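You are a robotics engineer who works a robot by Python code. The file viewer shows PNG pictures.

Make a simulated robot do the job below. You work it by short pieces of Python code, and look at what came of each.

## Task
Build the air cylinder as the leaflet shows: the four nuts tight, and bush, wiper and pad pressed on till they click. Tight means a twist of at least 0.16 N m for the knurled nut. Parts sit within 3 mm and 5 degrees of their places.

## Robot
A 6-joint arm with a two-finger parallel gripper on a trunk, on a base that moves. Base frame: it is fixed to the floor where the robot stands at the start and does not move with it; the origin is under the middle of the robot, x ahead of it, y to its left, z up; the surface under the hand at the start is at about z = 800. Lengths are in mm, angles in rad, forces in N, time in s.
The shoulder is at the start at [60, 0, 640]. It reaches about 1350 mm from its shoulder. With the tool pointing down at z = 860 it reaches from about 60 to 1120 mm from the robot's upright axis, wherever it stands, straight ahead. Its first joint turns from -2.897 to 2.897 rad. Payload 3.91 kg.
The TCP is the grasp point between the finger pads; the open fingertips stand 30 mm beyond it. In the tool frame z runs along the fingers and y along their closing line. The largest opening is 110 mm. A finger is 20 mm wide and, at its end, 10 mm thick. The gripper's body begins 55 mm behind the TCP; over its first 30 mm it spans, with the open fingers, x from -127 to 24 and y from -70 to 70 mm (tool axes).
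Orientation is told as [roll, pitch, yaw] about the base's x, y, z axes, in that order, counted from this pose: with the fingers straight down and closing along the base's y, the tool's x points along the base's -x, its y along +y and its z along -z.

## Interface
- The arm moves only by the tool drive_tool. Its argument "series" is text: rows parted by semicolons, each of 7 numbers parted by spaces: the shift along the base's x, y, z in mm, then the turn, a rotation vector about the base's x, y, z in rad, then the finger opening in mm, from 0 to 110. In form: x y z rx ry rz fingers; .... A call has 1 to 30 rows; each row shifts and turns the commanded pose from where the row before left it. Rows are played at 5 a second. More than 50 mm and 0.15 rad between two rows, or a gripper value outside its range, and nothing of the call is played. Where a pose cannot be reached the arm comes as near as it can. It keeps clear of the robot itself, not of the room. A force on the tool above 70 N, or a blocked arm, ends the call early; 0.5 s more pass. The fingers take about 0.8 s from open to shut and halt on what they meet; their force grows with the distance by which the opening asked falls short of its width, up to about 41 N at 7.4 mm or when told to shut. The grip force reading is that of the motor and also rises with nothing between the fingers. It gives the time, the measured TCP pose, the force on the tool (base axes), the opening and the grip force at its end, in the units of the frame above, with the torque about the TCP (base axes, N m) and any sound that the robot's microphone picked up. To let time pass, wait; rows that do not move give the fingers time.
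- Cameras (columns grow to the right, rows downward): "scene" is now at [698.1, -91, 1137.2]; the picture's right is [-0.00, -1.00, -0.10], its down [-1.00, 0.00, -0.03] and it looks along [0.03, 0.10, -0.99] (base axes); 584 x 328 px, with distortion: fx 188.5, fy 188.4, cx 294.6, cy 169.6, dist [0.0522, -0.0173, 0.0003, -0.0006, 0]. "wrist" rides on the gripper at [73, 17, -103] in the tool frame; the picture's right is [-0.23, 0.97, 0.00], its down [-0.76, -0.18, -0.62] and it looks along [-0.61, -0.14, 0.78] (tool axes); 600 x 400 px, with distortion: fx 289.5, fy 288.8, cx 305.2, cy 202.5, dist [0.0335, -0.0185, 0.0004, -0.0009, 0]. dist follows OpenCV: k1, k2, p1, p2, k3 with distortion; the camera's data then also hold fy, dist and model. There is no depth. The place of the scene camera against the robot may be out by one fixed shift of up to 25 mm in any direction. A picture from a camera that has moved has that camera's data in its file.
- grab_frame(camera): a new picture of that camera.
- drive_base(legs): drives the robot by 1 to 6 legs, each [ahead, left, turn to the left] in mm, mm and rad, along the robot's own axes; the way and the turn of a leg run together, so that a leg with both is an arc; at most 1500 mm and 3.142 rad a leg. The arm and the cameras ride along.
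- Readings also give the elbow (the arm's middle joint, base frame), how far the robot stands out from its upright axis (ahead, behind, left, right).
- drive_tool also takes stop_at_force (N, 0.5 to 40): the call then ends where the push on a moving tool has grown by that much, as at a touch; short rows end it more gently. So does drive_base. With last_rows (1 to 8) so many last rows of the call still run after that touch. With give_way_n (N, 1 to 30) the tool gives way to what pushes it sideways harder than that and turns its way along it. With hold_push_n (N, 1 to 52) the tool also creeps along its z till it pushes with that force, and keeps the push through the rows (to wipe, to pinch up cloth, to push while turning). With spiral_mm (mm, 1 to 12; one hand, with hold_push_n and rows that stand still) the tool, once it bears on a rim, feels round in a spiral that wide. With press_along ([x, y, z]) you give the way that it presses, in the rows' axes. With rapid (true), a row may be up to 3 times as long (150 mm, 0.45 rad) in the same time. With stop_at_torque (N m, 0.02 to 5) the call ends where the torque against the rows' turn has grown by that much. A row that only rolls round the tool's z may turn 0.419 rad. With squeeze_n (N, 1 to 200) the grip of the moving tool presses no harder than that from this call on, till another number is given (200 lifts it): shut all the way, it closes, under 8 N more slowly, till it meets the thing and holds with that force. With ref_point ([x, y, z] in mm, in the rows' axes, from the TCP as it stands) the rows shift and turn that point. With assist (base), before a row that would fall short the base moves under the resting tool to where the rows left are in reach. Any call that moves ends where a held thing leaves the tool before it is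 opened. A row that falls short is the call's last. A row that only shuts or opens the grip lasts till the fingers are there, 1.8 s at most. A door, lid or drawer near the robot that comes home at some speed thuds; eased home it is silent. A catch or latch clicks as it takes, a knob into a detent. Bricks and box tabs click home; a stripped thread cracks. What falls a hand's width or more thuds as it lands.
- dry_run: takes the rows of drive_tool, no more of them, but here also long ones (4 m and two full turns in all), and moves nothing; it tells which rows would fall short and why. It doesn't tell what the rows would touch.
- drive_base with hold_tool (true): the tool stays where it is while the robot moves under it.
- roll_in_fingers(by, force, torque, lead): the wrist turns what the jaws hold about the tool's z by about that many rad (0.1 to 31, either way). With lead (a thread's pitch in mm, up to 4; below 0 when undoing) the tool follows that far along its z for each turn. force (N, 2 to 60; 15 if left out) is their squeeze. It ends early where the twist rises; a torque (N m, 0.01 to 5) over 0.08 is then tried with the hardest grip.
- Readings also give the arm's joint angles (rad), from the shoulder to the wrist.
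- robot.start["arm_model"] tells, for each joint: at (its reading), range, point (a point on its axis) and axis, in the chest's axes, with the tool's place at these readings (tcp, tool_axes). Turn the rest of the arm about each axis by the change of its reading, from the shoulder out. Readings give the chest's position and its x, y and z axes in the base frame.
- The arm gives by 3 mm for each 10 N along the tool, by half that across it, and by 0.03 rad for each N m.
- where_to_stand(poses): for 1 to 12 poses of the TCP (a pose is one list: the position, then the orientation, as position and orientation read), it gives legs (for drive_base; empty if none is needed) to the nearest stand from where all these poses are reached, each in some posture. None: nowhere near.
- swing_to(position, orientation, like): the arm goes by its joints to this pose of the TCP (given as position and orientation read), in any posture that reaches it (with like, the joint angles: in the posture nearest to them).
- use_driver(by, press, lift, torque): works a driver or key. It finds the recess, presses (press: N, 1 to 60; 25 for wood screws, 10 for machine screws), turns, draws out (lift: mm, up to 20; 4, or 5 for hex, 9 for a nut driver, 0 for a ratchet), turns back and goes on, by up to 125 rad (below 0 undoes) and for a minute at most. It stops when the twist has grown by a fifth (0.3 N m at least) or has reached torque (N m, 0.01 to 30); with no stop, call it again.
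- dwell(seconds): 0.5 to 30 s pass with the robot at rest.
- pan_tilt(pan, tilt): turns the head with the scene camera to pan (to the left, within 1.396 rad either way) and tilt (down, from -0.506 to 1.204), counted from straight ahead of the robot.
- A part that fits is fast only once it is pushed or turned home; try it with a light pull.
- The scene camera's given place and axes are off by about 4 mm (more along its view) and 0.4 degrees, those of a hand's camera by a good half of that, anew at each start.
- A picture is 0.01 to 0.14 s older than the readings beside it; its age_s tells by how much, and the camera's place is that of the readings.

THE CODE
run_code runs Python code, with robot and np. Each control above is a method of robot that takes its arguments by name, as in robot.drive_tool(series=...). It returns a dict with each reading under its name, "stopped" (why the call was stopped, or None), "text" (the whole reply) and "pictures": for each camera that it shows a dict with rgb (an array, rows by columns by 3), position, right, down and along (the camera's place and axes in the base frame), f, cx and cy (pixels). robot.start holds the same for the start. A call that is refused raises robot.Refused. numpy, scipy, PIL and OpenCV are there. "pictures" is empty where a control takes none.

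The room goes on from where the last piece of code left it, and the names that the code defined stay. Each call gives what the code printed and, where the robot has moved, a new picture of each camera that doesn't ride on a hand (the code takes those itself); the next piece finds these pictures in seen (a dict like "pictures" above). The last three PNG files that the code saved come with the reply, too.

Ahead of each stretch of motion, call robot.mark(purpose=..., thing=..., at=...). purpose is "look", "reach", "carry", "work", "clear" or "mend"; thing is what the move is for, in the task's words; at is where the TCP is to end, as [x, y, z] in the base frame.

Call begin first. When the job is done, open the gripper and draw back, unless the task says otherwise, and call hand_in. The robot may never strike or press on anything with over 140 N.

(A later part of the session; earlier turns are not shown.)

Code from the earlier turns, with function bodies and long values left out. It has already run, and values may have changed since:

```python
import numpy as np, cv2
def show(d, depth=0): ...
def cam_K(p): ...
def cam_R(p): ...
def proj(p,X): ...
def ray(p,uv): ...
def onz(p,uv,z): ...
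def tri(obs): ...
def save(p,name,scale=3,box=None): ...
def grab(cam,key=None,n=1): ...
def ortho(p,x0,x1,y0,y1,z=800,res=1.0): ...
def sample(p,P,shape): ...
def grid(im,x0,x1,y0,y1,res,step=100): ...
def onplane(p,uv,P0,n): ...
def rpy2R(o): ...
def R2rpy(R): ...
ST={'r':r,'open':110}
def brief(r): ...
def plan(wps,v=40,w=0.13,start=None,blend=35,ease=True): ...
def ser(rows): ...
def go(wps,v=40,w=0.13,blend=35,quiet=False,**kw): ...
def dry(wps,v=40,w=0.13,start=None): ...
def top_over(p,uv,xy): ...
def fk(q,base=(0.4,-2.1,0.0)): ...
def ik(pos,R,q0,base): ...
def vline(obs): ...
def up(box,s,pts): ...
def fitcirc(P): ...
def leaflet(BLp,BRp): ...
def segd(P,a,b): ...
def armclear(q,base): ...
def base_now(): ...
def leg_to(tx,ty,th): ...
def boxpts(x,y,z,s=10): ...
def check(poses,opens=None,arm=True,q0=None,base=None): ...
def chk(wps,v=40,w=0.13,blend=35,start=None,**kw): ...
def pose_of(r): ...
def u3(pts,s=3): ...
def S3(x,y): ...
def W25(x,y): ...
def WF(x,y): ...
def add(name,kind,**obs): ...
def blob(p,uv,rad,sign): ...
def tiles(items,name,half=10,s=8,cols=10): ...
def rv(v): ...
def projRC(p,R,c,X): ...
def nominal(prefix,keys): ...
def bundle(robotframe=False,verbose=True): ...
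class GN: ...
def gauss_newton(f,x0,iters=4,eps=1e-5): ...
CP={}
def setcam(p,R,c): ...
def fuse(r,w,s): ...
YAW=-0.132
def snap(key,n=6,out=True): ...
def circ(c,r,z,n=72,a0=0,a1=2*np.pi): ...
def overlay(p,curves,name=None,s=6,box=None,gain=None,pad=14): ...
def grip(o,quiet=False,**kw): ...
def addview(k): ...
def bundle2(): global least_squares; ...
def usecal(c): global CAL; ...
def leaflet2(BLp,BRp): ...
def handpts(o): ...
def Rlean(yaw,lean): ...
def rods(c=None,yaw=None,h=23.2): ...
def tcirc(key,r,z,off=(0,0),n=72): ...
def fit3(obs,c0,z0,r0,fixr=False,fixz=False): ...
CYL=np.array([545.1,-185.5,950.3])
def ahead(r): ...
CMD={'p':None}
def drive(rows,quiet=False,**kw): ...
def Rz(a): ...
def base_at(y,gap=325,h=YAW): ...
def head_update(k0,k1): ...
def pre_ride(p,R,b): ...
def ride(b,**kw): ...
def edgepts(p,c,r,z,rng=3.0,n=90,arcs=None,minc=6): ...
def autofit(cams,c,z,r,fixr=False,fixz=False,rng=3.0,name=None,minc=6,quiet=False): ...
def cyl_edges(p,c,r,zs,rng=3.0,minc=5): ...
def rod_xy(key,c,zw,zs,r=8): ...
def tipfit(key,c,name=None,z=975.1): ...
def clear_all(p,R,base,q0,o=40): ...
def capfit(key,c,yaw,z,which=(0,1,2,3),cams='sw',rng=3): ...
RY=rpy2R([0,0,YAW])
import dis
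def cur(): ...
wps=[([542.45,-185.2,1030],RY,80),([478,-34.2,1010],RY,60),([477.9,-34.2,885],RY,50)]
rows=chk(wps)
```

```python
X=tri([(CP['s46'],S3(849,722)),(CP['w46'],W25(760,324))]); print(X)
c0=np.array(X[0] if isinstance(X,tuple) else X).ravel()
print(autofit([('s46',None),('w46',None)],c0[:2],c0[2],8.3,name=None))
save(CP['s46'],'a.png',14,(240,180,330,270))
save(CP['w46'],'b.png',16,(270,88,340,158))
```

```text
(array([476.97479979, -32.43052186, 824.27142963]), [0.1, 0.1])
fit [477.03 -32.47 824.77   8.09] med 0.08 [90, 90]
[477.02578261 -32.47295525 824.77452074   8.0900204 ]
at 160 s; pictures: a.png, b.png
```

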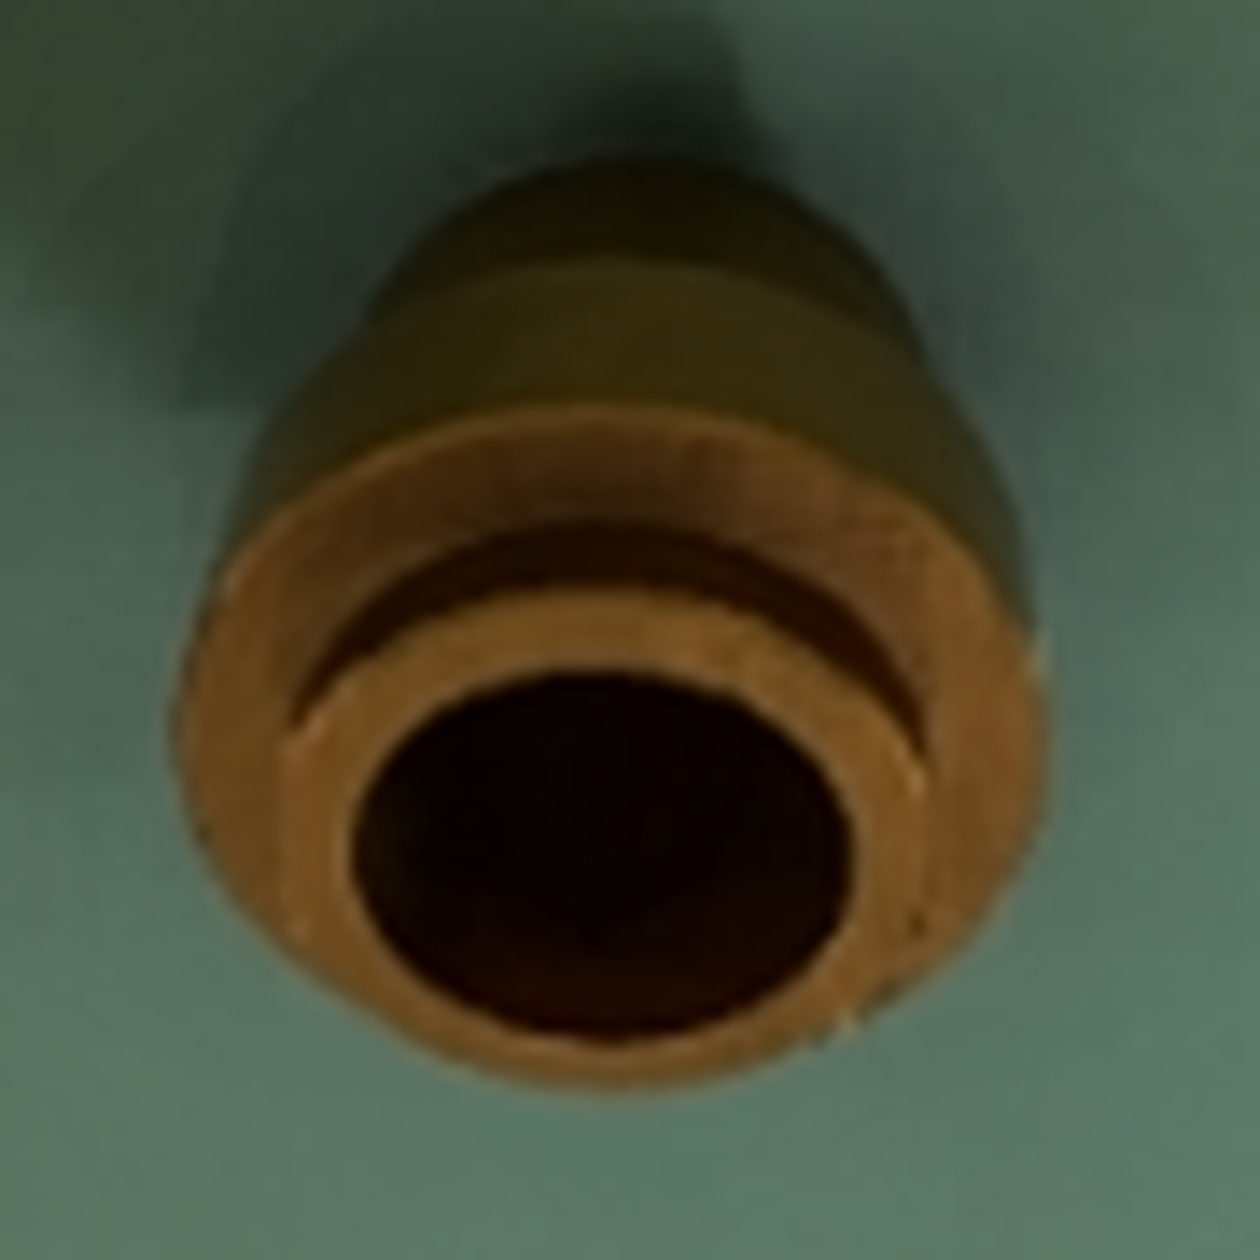

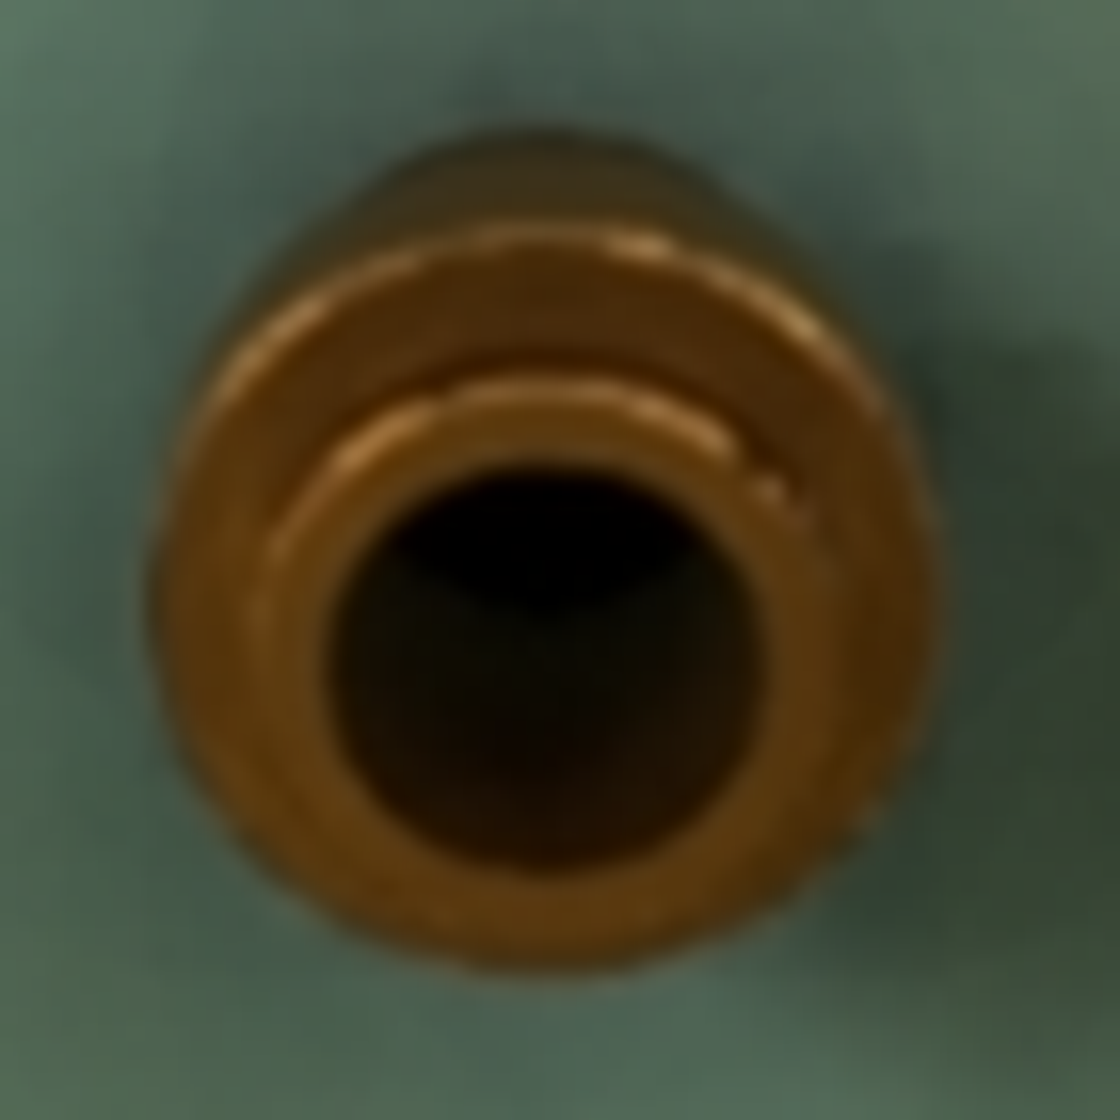

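```python
cB=np.array([477.03,-32.47])
fl=autofit([('s46',None),('w46',None)],cB,821.5,15,name=None); print(fl)
bx=(240,180,330,270)
def zr(cam,uv,c,r):
    # height at which the ray through uv passes radius r from axis c (near side)
    out=[]
    for z in np.arange(795,835,0.1):
        X=onz(cam,uv,z)[0]; out.append((abs(np.linalg.norm(X[:2]-c)-r),z))
    return min(out)
print('flange top',zr(CP['s46'],up(bx,14,[(605,402)]),cB,fl[3]))
print('flange bottom',zr(CP['s46'],up(bx,14,[(615,257)]),cB,fl[3]))
print('shank bottom r',np.linalg.norm(onz(CP['s46'],up(bx,14,[(645,152)]),800)[0][:2]-cB))
print('collar r',np.linalg.norm(onz(CP['s46'],up(bx,14,[(605,585)]),824.8)[0][:2]-cB))
print('collar bottom',zr(CP['s46'],up(bx,14,[(605,520)]),cB,10.9))
```

```text
fit [476.83 -32.37 820.16  15.02] med 0.1 [88, 90]
[476.83101526 -32.37012648 820.15700053  15.0157313 ]
flange top (np.float64(0.03138163718330311), np.float64(820.4000000000058))
flange bottom (np.float64(0.008210452488276232), np.float64(812.2000000000039))
shank bottom r 11.70372509639438
collar r 11.470238020430987
collar bottom (np.float64(0.026582853323677824), np.float64(821.1000000000059))
at 160 s; pictures: none, as the robot has not moved
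```

```python
r=go([([477.0,-32.4,844.0],RY,38)],v=25)
P,R=snap('47',out=False); print(P,R2rpy(R))
print(autofit([('s47',None),('w47',None)],cB,824.8,8.1,name=None))
save(CP['w47'],'w.png',2.5); save(CP['s47'],'s.png',3)
```

```text
t 161.9 pos [475.7, -32.0, 846.6] ori [0.001, 0.002, -0.138] F [-0.3, -0.2, -0.4] M [0.01, -0.02, 0.02] w 37.3 g 0.1 stop None
    joint angles: [-0.124, -0.4, 0.0, 2.337, 0.003, 1.208, 0.124]
    joints allow a turn about the tool's z of: [2.793, -3.142]
    actual-cmd [-1.3  0.4  2.6] [ 0.0013  0.0018 -0.006 ]
fused [475.65 -31.97 846.08] [ 0.0014  0.003  -0.137 ]
[475.65346535 -31.9688803  846.07612896] [ 0.0014077   0.00295455 -0.13696496]
fit [ 4.1031e+02 -5.9300e+00  9.3991e+02  3.5000e-01] med 0.0 [90]
[ 4.10314454e+02 -5.93462582e+00  9.39913652e+02  3.54941155e-01]
at 162 s; pictures: scene, w.png, s.png
```

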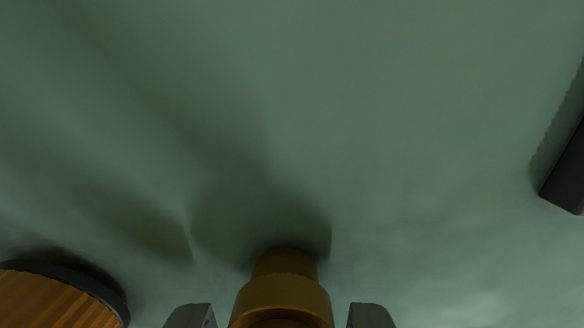

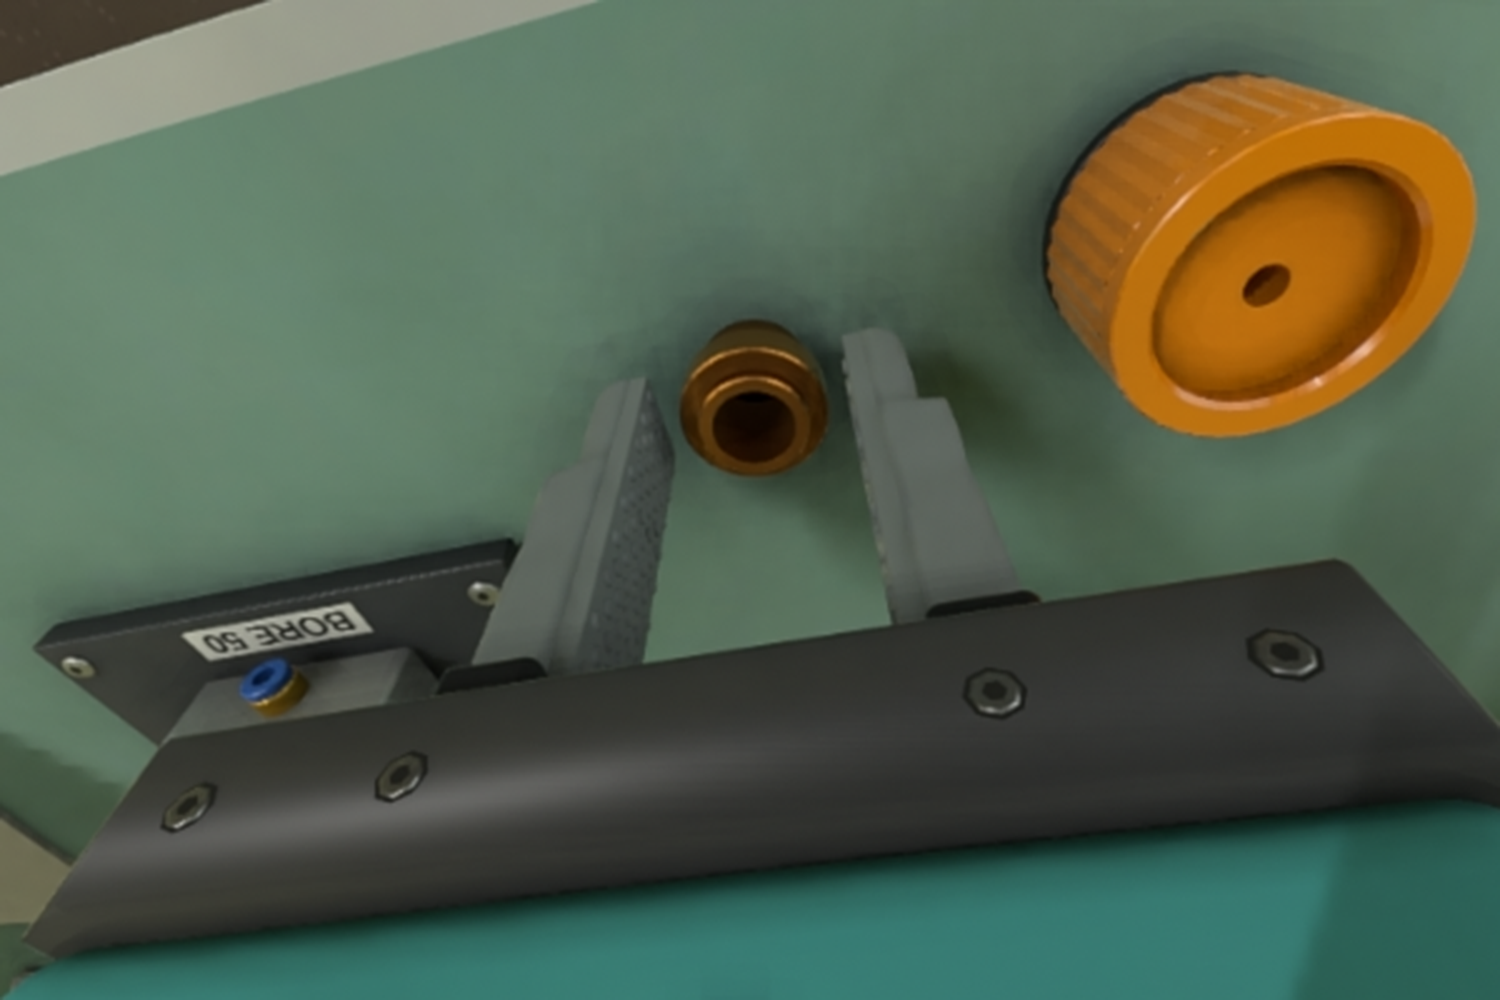

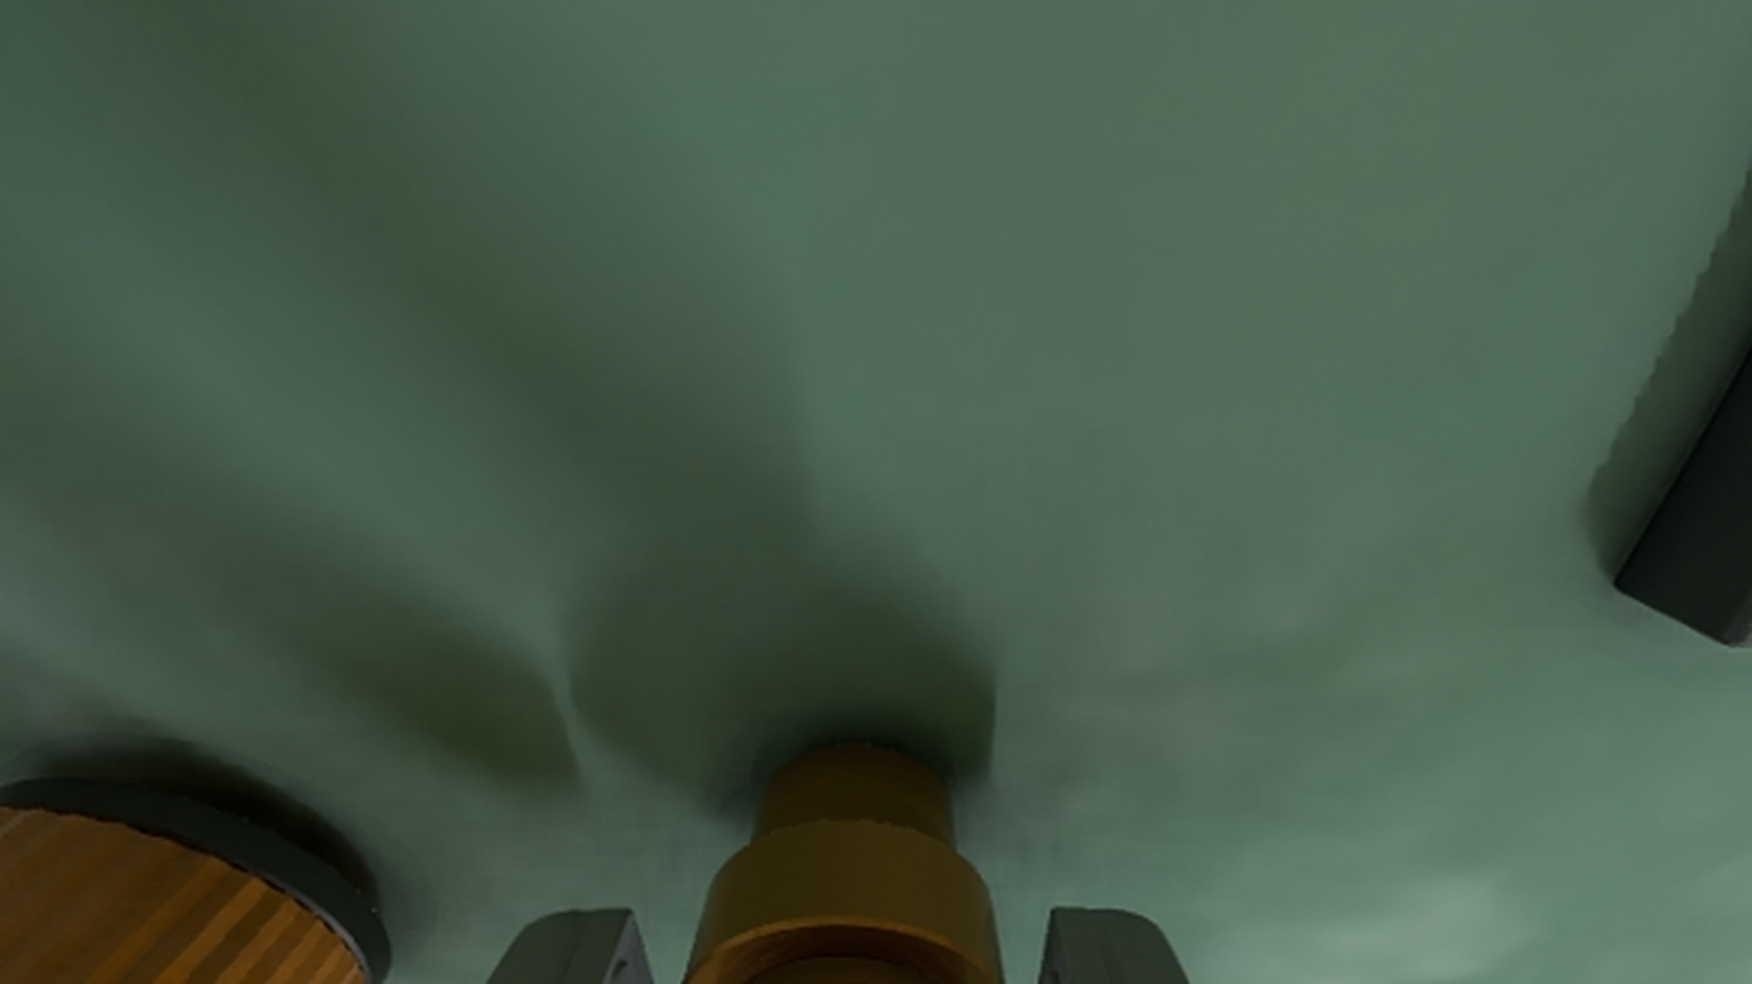

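```python
def ontool(cam,uv,P,R,axis,val):
    A=onz(cam,uv,800)[0]; B=onz(cam,uv,820)[0]
    a=R.T@(A-P); b=R.T@(B-P); t=(val-a[axis])/(b[axis]-a[axis]); return a+t*(b-a)
for uv in [(632,909),(1051,907)]:
    print('s',ontool(CP['s47'],S3(*uv),P,R,1,np.sign(800-uv[0])*18.8))
for uv in [(645,378),(843,335),(674,455)]:
    print('w',ontool(CP['w47'],W25(*uv),P,R,1,np.sign(uv[0]-750)*18.8))
print(autofit([('w47',None)],cB,824.8,8.1,fixz=True,name=None))
```

```text
s [-11.2116138   18.8         28.89576043]
s [-11.49857333 -18.8         28.79356523]
w [ 11.15114235 -18.8         25.75581576]
w [ 39.53338001  18.8        -32.33650839]
w [ -7.36636829 -18.8         25.94640937]
fit [477.33 -32.6  824.8    8.13] med 0.03 [90]
[477.33024907 -32.59596405 824.8          8.12845895]
at 162 s; pictures: none, as the robot has not moved
```

```python
r=drive([[0.3,-0.2,-2,0,0,0,35],[0.2,0,-1,0,0,0,33]])
r=grip(0,squeeze_n=200)
P,R=snap('48')
b=autofit([('w48',None)],cB,824.8,8.1,fixz=True,name=None); print(b)
HB=R.T@(np.array([b[0],b[1],800])-P); print(HB)
```

```text
t 162.6 pos [476.9, -32.5, 842.4] ori [0.001, 0.002, -0.138] F [0.2, 0.3, -1.0] M [-0.01, 0.0, -0.02] w 33.5 g 0.1 stop None
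    joint angles: [-0.122, -0.396, 0.0, 2.339, 0.003, 1.201, 0.124]
    joints allow a turn about the tool's z of: [2.793, -3.142]
    actual-cmd [-0.6  0.1  1.4] [ 0.0013  0.0018 -0.006 ]
t 163.2 pos [477.3, -32.6, 842.4] ori [0.001, 0.004, -0.138] F [0.0, -0.5, 0.2] M [-0.01, -0.01, 0.01] w 28.7 g 40.5 stop None
    mean force: [-0.24, -0.05, 0.3]
    joint angles: [-0.122, -0.394, 0.0, 2.339, 0.003, 1.201, 0.124]
    joints allow a turn about the tool's z of: [2.793, -3.142]
    actual-cmd [-0.2  0.   1.4] [ 0.0015  0.0038 -0.006 ]
fused [477.03 -32.45 842.5 ] [ 0.0017  0.0053 -0.137 ]
fit [476.7  -32.47 824.8    8.1 ] med 0.04 [90]
[476.70306312 -32.46873026 824.8          8.10062031]
[ 0.09394418 -0.13789861 42.4974243 ]
at 163 s; pictures: scene, s.png, w.png
```

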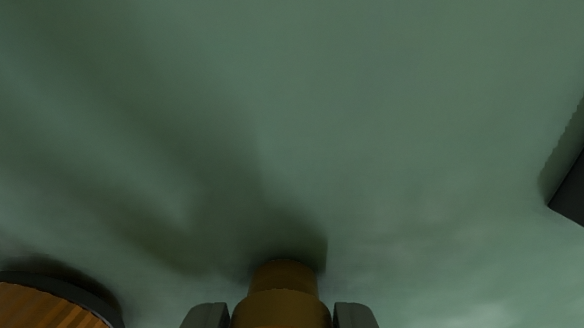

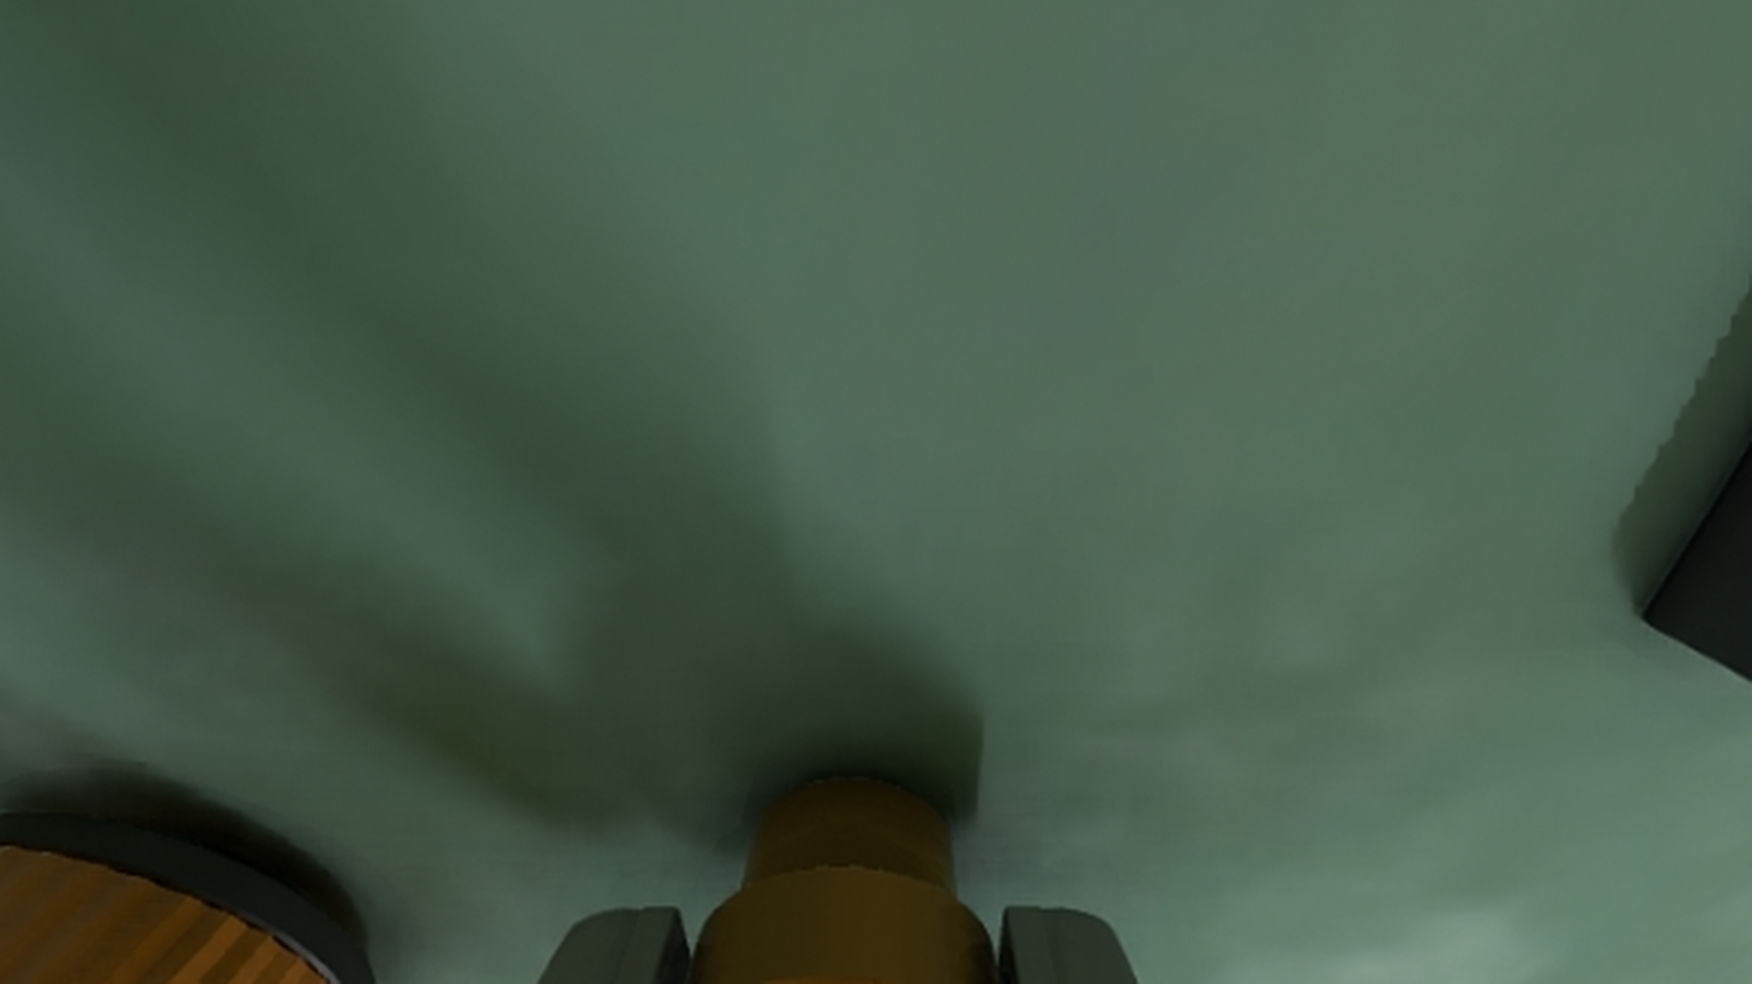

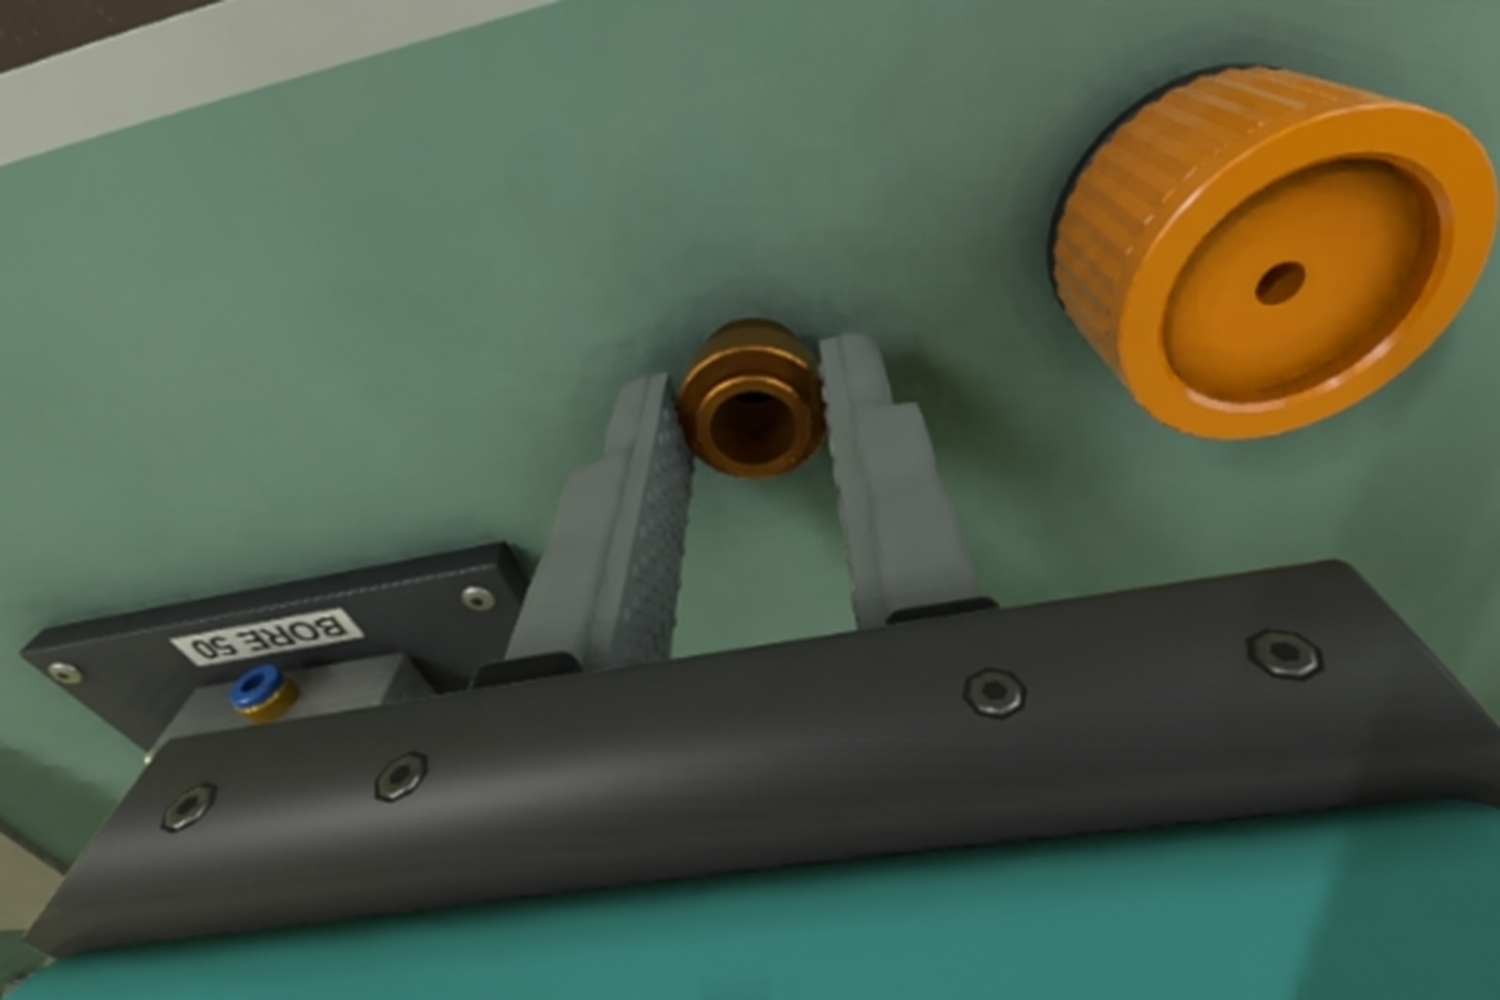

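```python
RH=rpy2R([0.001,0.004,YAW])
tgt=np.array([544.9,-185.5,984])-RH@HB
robot.mark(purpose="carry",thing="bush",at=[544.9,-185.5,965])
wps=[([477.2,-33,1040],RH,0),([tgt[0],tgt[1],1052],RH,0),(tgt,RH,0)]
chk(wps,blend=30)
r=go(wps,blend=30)
P,R=snap('49'); print(P+R@HB)
```

```text
12 rows
close: {'fing-cyl': (21, 11)} ik err 0.0 q end [ 0.24 -0.26  0.    1.91 -0.    1.5  -0.23]
t 166.1 pos [545.2, -185.2, 1026.3] ori [0.002, 0.005, -0.135] F [0.4, -0.3, -0.8] M [0.01, -0.03, -0.05] w 28.8 g 40.9 stop None
    joint angles: [0.23, -0.267, 0.0, 1.906, 0.002, 1.506, -0.229]
    joints allow a turn about the tool's z of: [3.142, -2.793]
    actual-cmd [ 0.   0.2 -0.2] [ 0.0011  0.0009 -0.003 ]
fused [ 545.5  -184.67 1026.3 ] [ 0.0018  0.0054 -0.1365]
[ 545.16625873 -184.68993348  983.79890407]
at 166 s; pictures: scene, s.png, w.png
```

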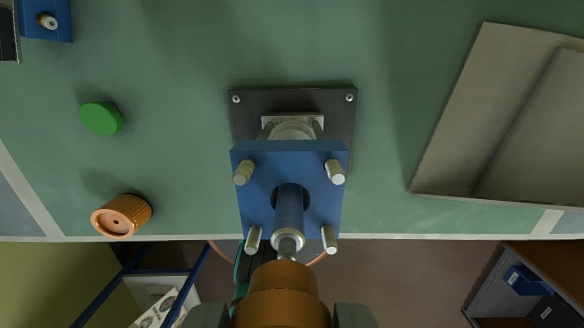

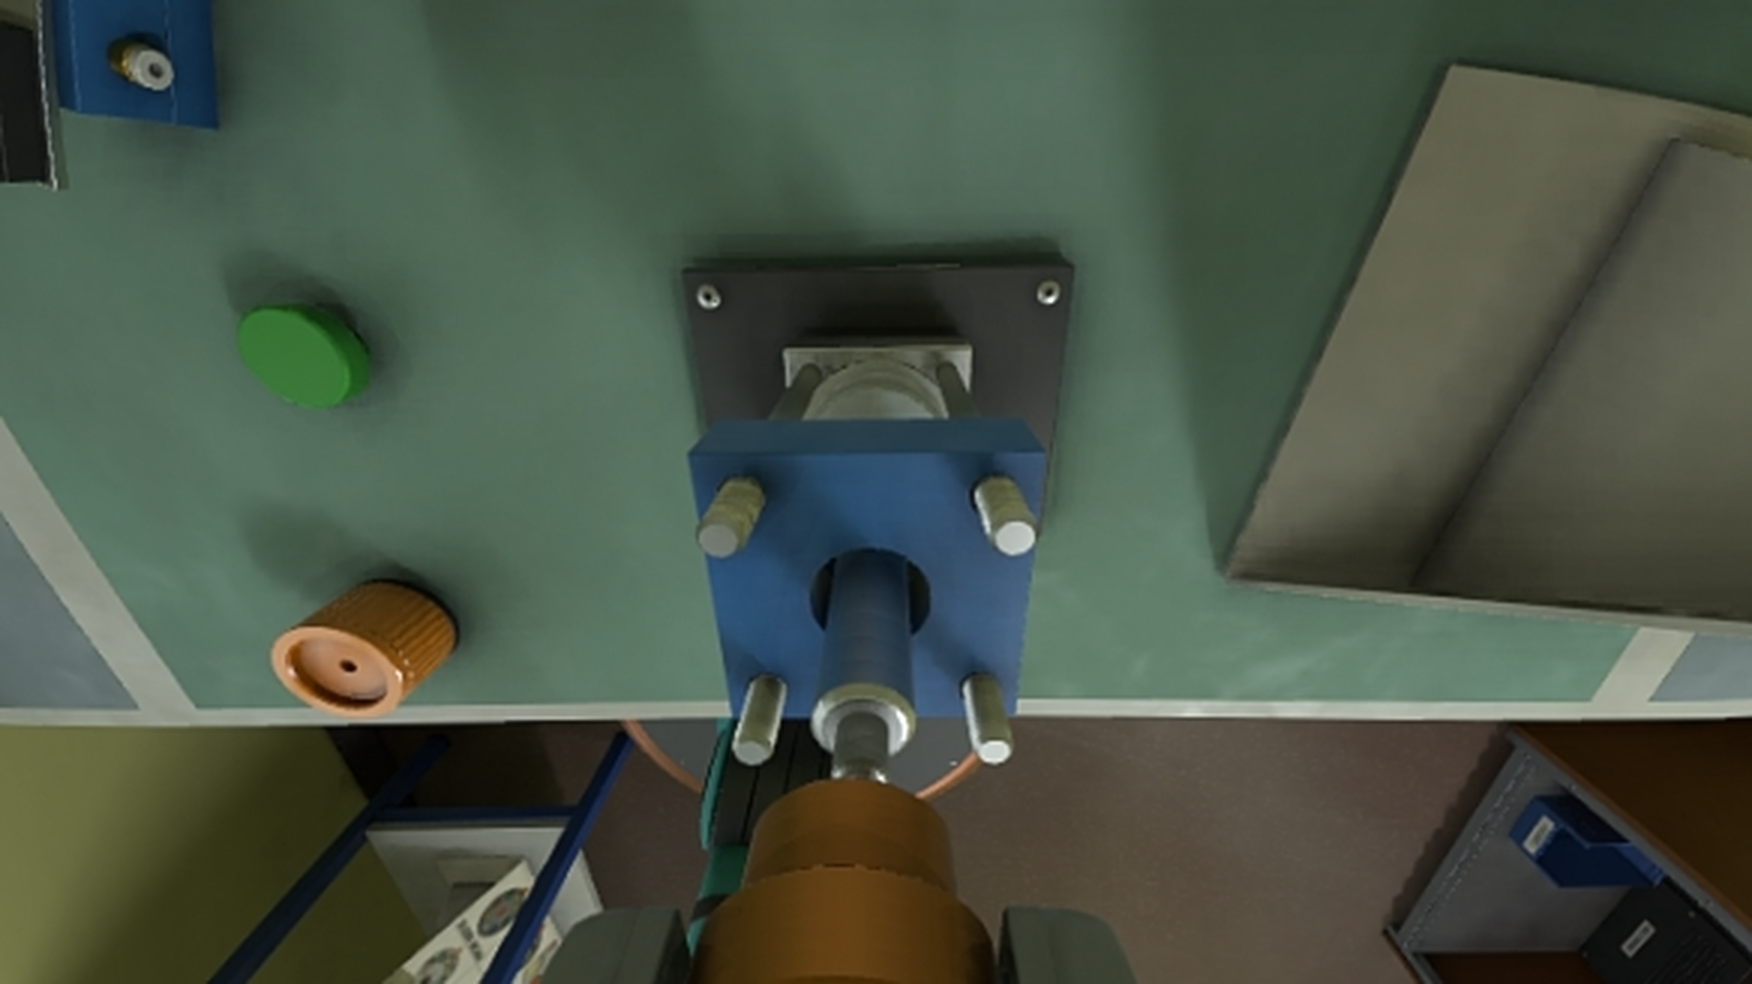

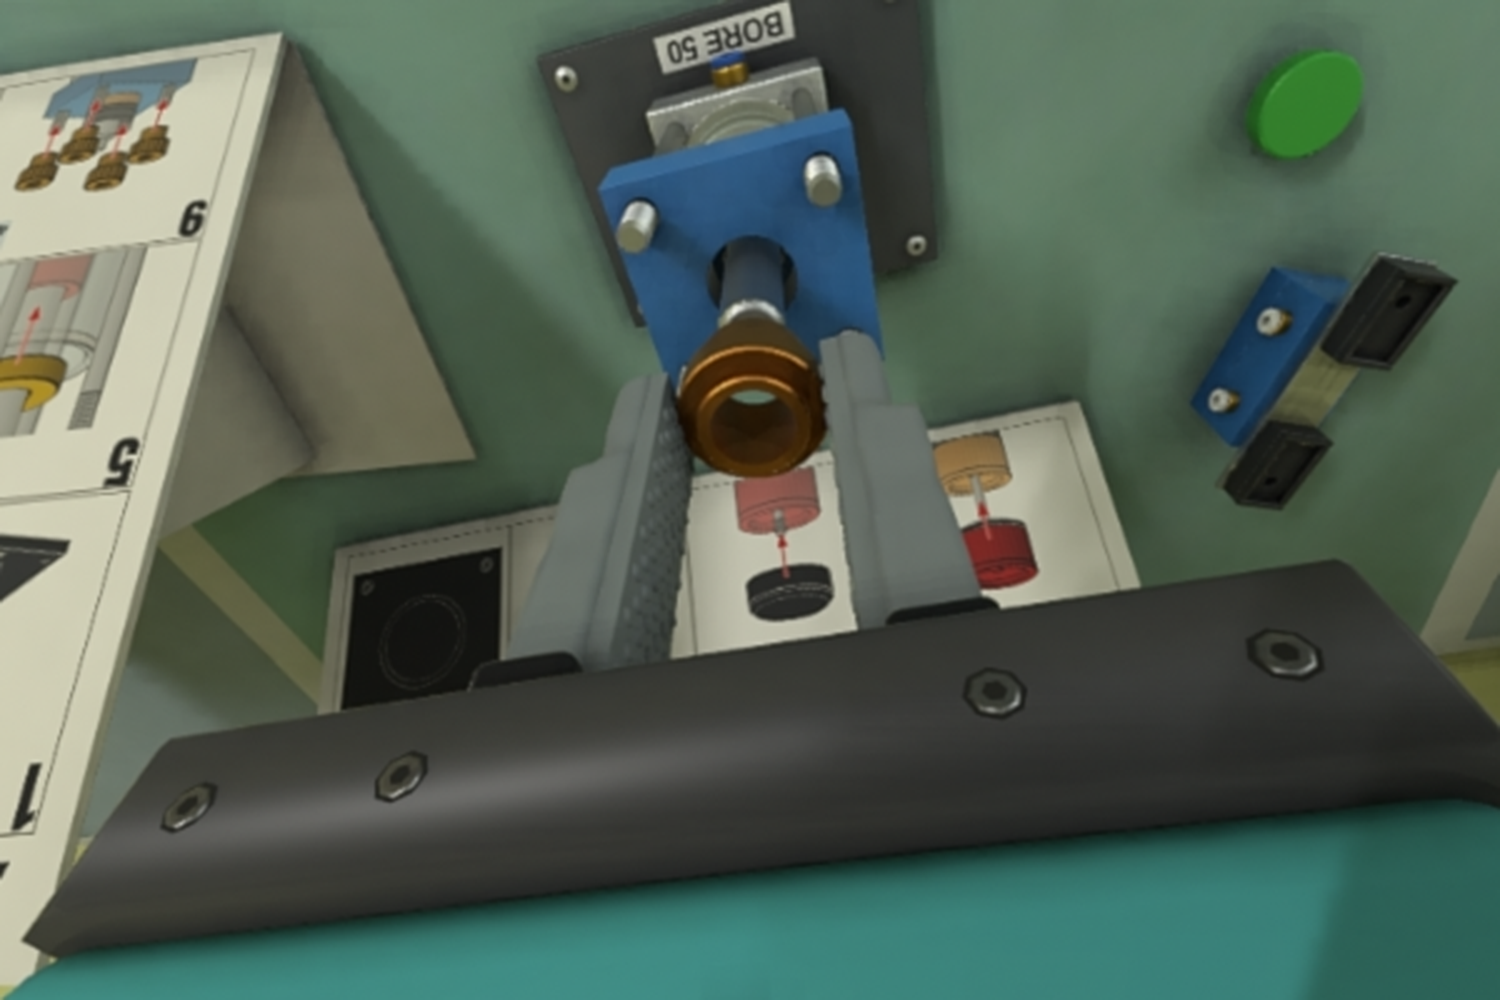

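```python
tips=[(718,540),(1015,538),(751,752),(993,750)]
T=[]
for k,uv in enumerate(tips):
    X=onz(CP['s49'],S3(*uv),950.3)[0]
    f=autofit([('s49',None)],X[:2],950.3,2.9,fixz=True,fixr=True,quiet=True,rng=1.5); T.append(f[:2]); print(X.round(2),np.round(f,2))
print('mean',np.mean(T,0))
print('bore',autofit([('s49',[(60,120),(240,300)]),('w49',[(60,120),(240,300)])],CYL[:2],934.3,12.2,fixr=True,name=None))
print('corners',onz(CP['s49'],S3(690,454),934.3),onz(CP['s49'],S3(1045,453),934.3),onz(CP['w49'],W25(599,187),934.3),onz(CP['w49'],W25(849,124),934.3))
cs=[circ(CYL[:2],8,964),circ(CYL[:2],6.5,965.5),circ(CYL[:2],12.2,934.3),circ(CYL[:2],4,974)]
overlay(CP['s49'],cs,'a.png',None); overlay(CP['w49'],cs,'b.png',None)
```

```text
[ 571.19 -165.36  950.3 ] [ 571.13 -165.37  950.3     2.9 ]
[ 565.04 -211.69  950.3 ] [ 565.06 -211.66  950.3     2.9 ]
[ 525.17 -159.37  950.3 ] [ 524.85 -159.28  950.3     2.9 ]
[ 519.34 -205.37  950.3 ] [ 518.9  -205.57  950.3     2.9 ]
mean [ 544.98567843 -185.46920093]
fit [ 544.96 -185.28  933.44   12.2 ] med 0.09 [13, 25]
bore [ 544.957869   -185.28020269  933.44124738   12.2       ]
corners [[ 580.6862134  -158.51299866  934.3       ]] [[ 572.15507398 -220.38984706  934.3       ]] [[ 509.20001436 -211.9714328   934.3       ]] [[ 517.6930146  -150.03260795  934.3       ]]
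a.png box (256, 168, 324, 277) s 10
b.png box (268, 80, 332, 159) s 13
at 166 s; pictures: a.png, b.png
```

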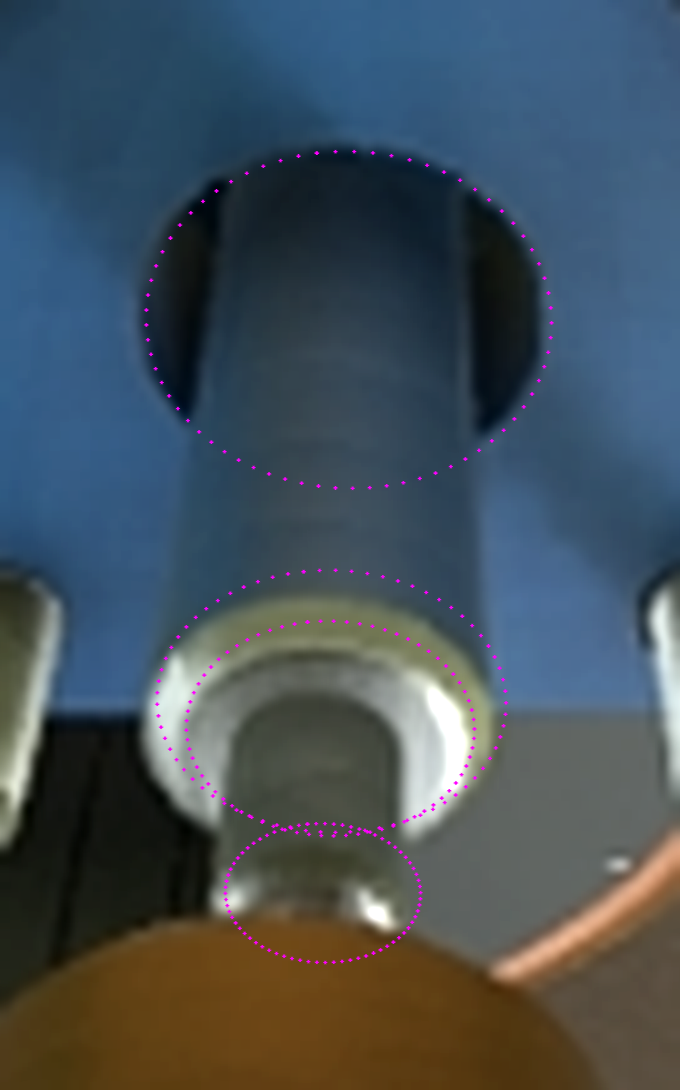

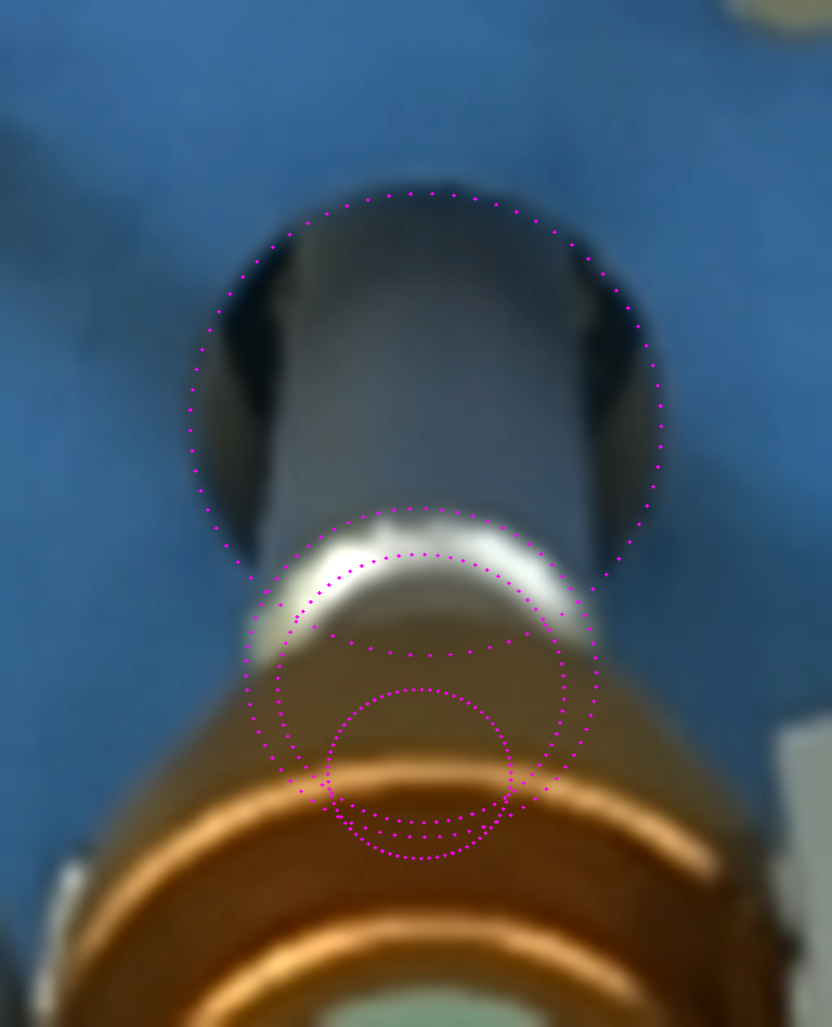

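```python
rows=[[-0.1,-0.1,-4,0,0,0,0]]*4+[[0,0,-1.25,0,0,0.025,0]]*5+[[0,0,-4.4,0,0,-0.04,0]]*6+[[0,0,-1.3,0,0,0.023,0]]*5+[[0,0,-1.5,0,0,0,0]]*7
print(np.sum(rows,0))
r=drive(rows,stop_at_force=9)
print(r['text'][:600])
P,R=snap('50'); print(P+R@HB)
```

```text
[-4.00000000e-01 -4.00000000e-01 -6.56500000e+01  0.00000000e+00
  0.00000000e+00 -3.46944695e-17  0.00000000e+00]
t 171.7 pos [544.7, -186.2, 964.7] ori [0.002, 0.003, -0.135] F [4.5, -0.8, 6.1] M [-0.03, -0.09, 0.0] w 28.8 g 40.4 stop None
    joint angles: [0.232, -0.264, 0.0, 2.016, 0.002, 1.391, -0.23]
    joints allow a turn about the tool's z of: [3.142, -2.618]
    heard: snap
    actual-cmd [-0.1 -0.4  3.9] [ 0.0009 -0.0011 -0.003 ]
t: 171.7
position: [544.7, -186.2, 964.7]
orientation: [0.002, 0.003, -0.135]
force: [4.5, -0.8, 6.1]
moment: [-0.03, -0.09, 0.0]
gripper_width: 28.8
grasp_force: 40.4
joint angles: [0.232, -0.264, 0.0, 2.016, 0.002, 1.391, -0.23]
elbow: [35.7, 14.0, 1222.8]
joints allow a turn about the tool's z of: [3.142, -2.618]
robot x, y, heading: [77.7, -23.7, -0.129]
stands out: [600.0, 305.0, 305.0, 305.0]
chest position: [137.5, -29.5, 640.4]
chest axes: [[0.9909, -0.1346, -0.0017], [0.1346, 0.9909, 0.0001], [0.0017, -0.0004, 1.0]]
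head pan, tilt: [0.0, 0.45]
heard: snap
fused [ 544.64 -185.86  964.51] [ 0.0015  0.0033 -0.1369]
[ 544.402705   -185.90246151  922.01021146]
at 172 s; pictures: scene, s.png, w.png
```

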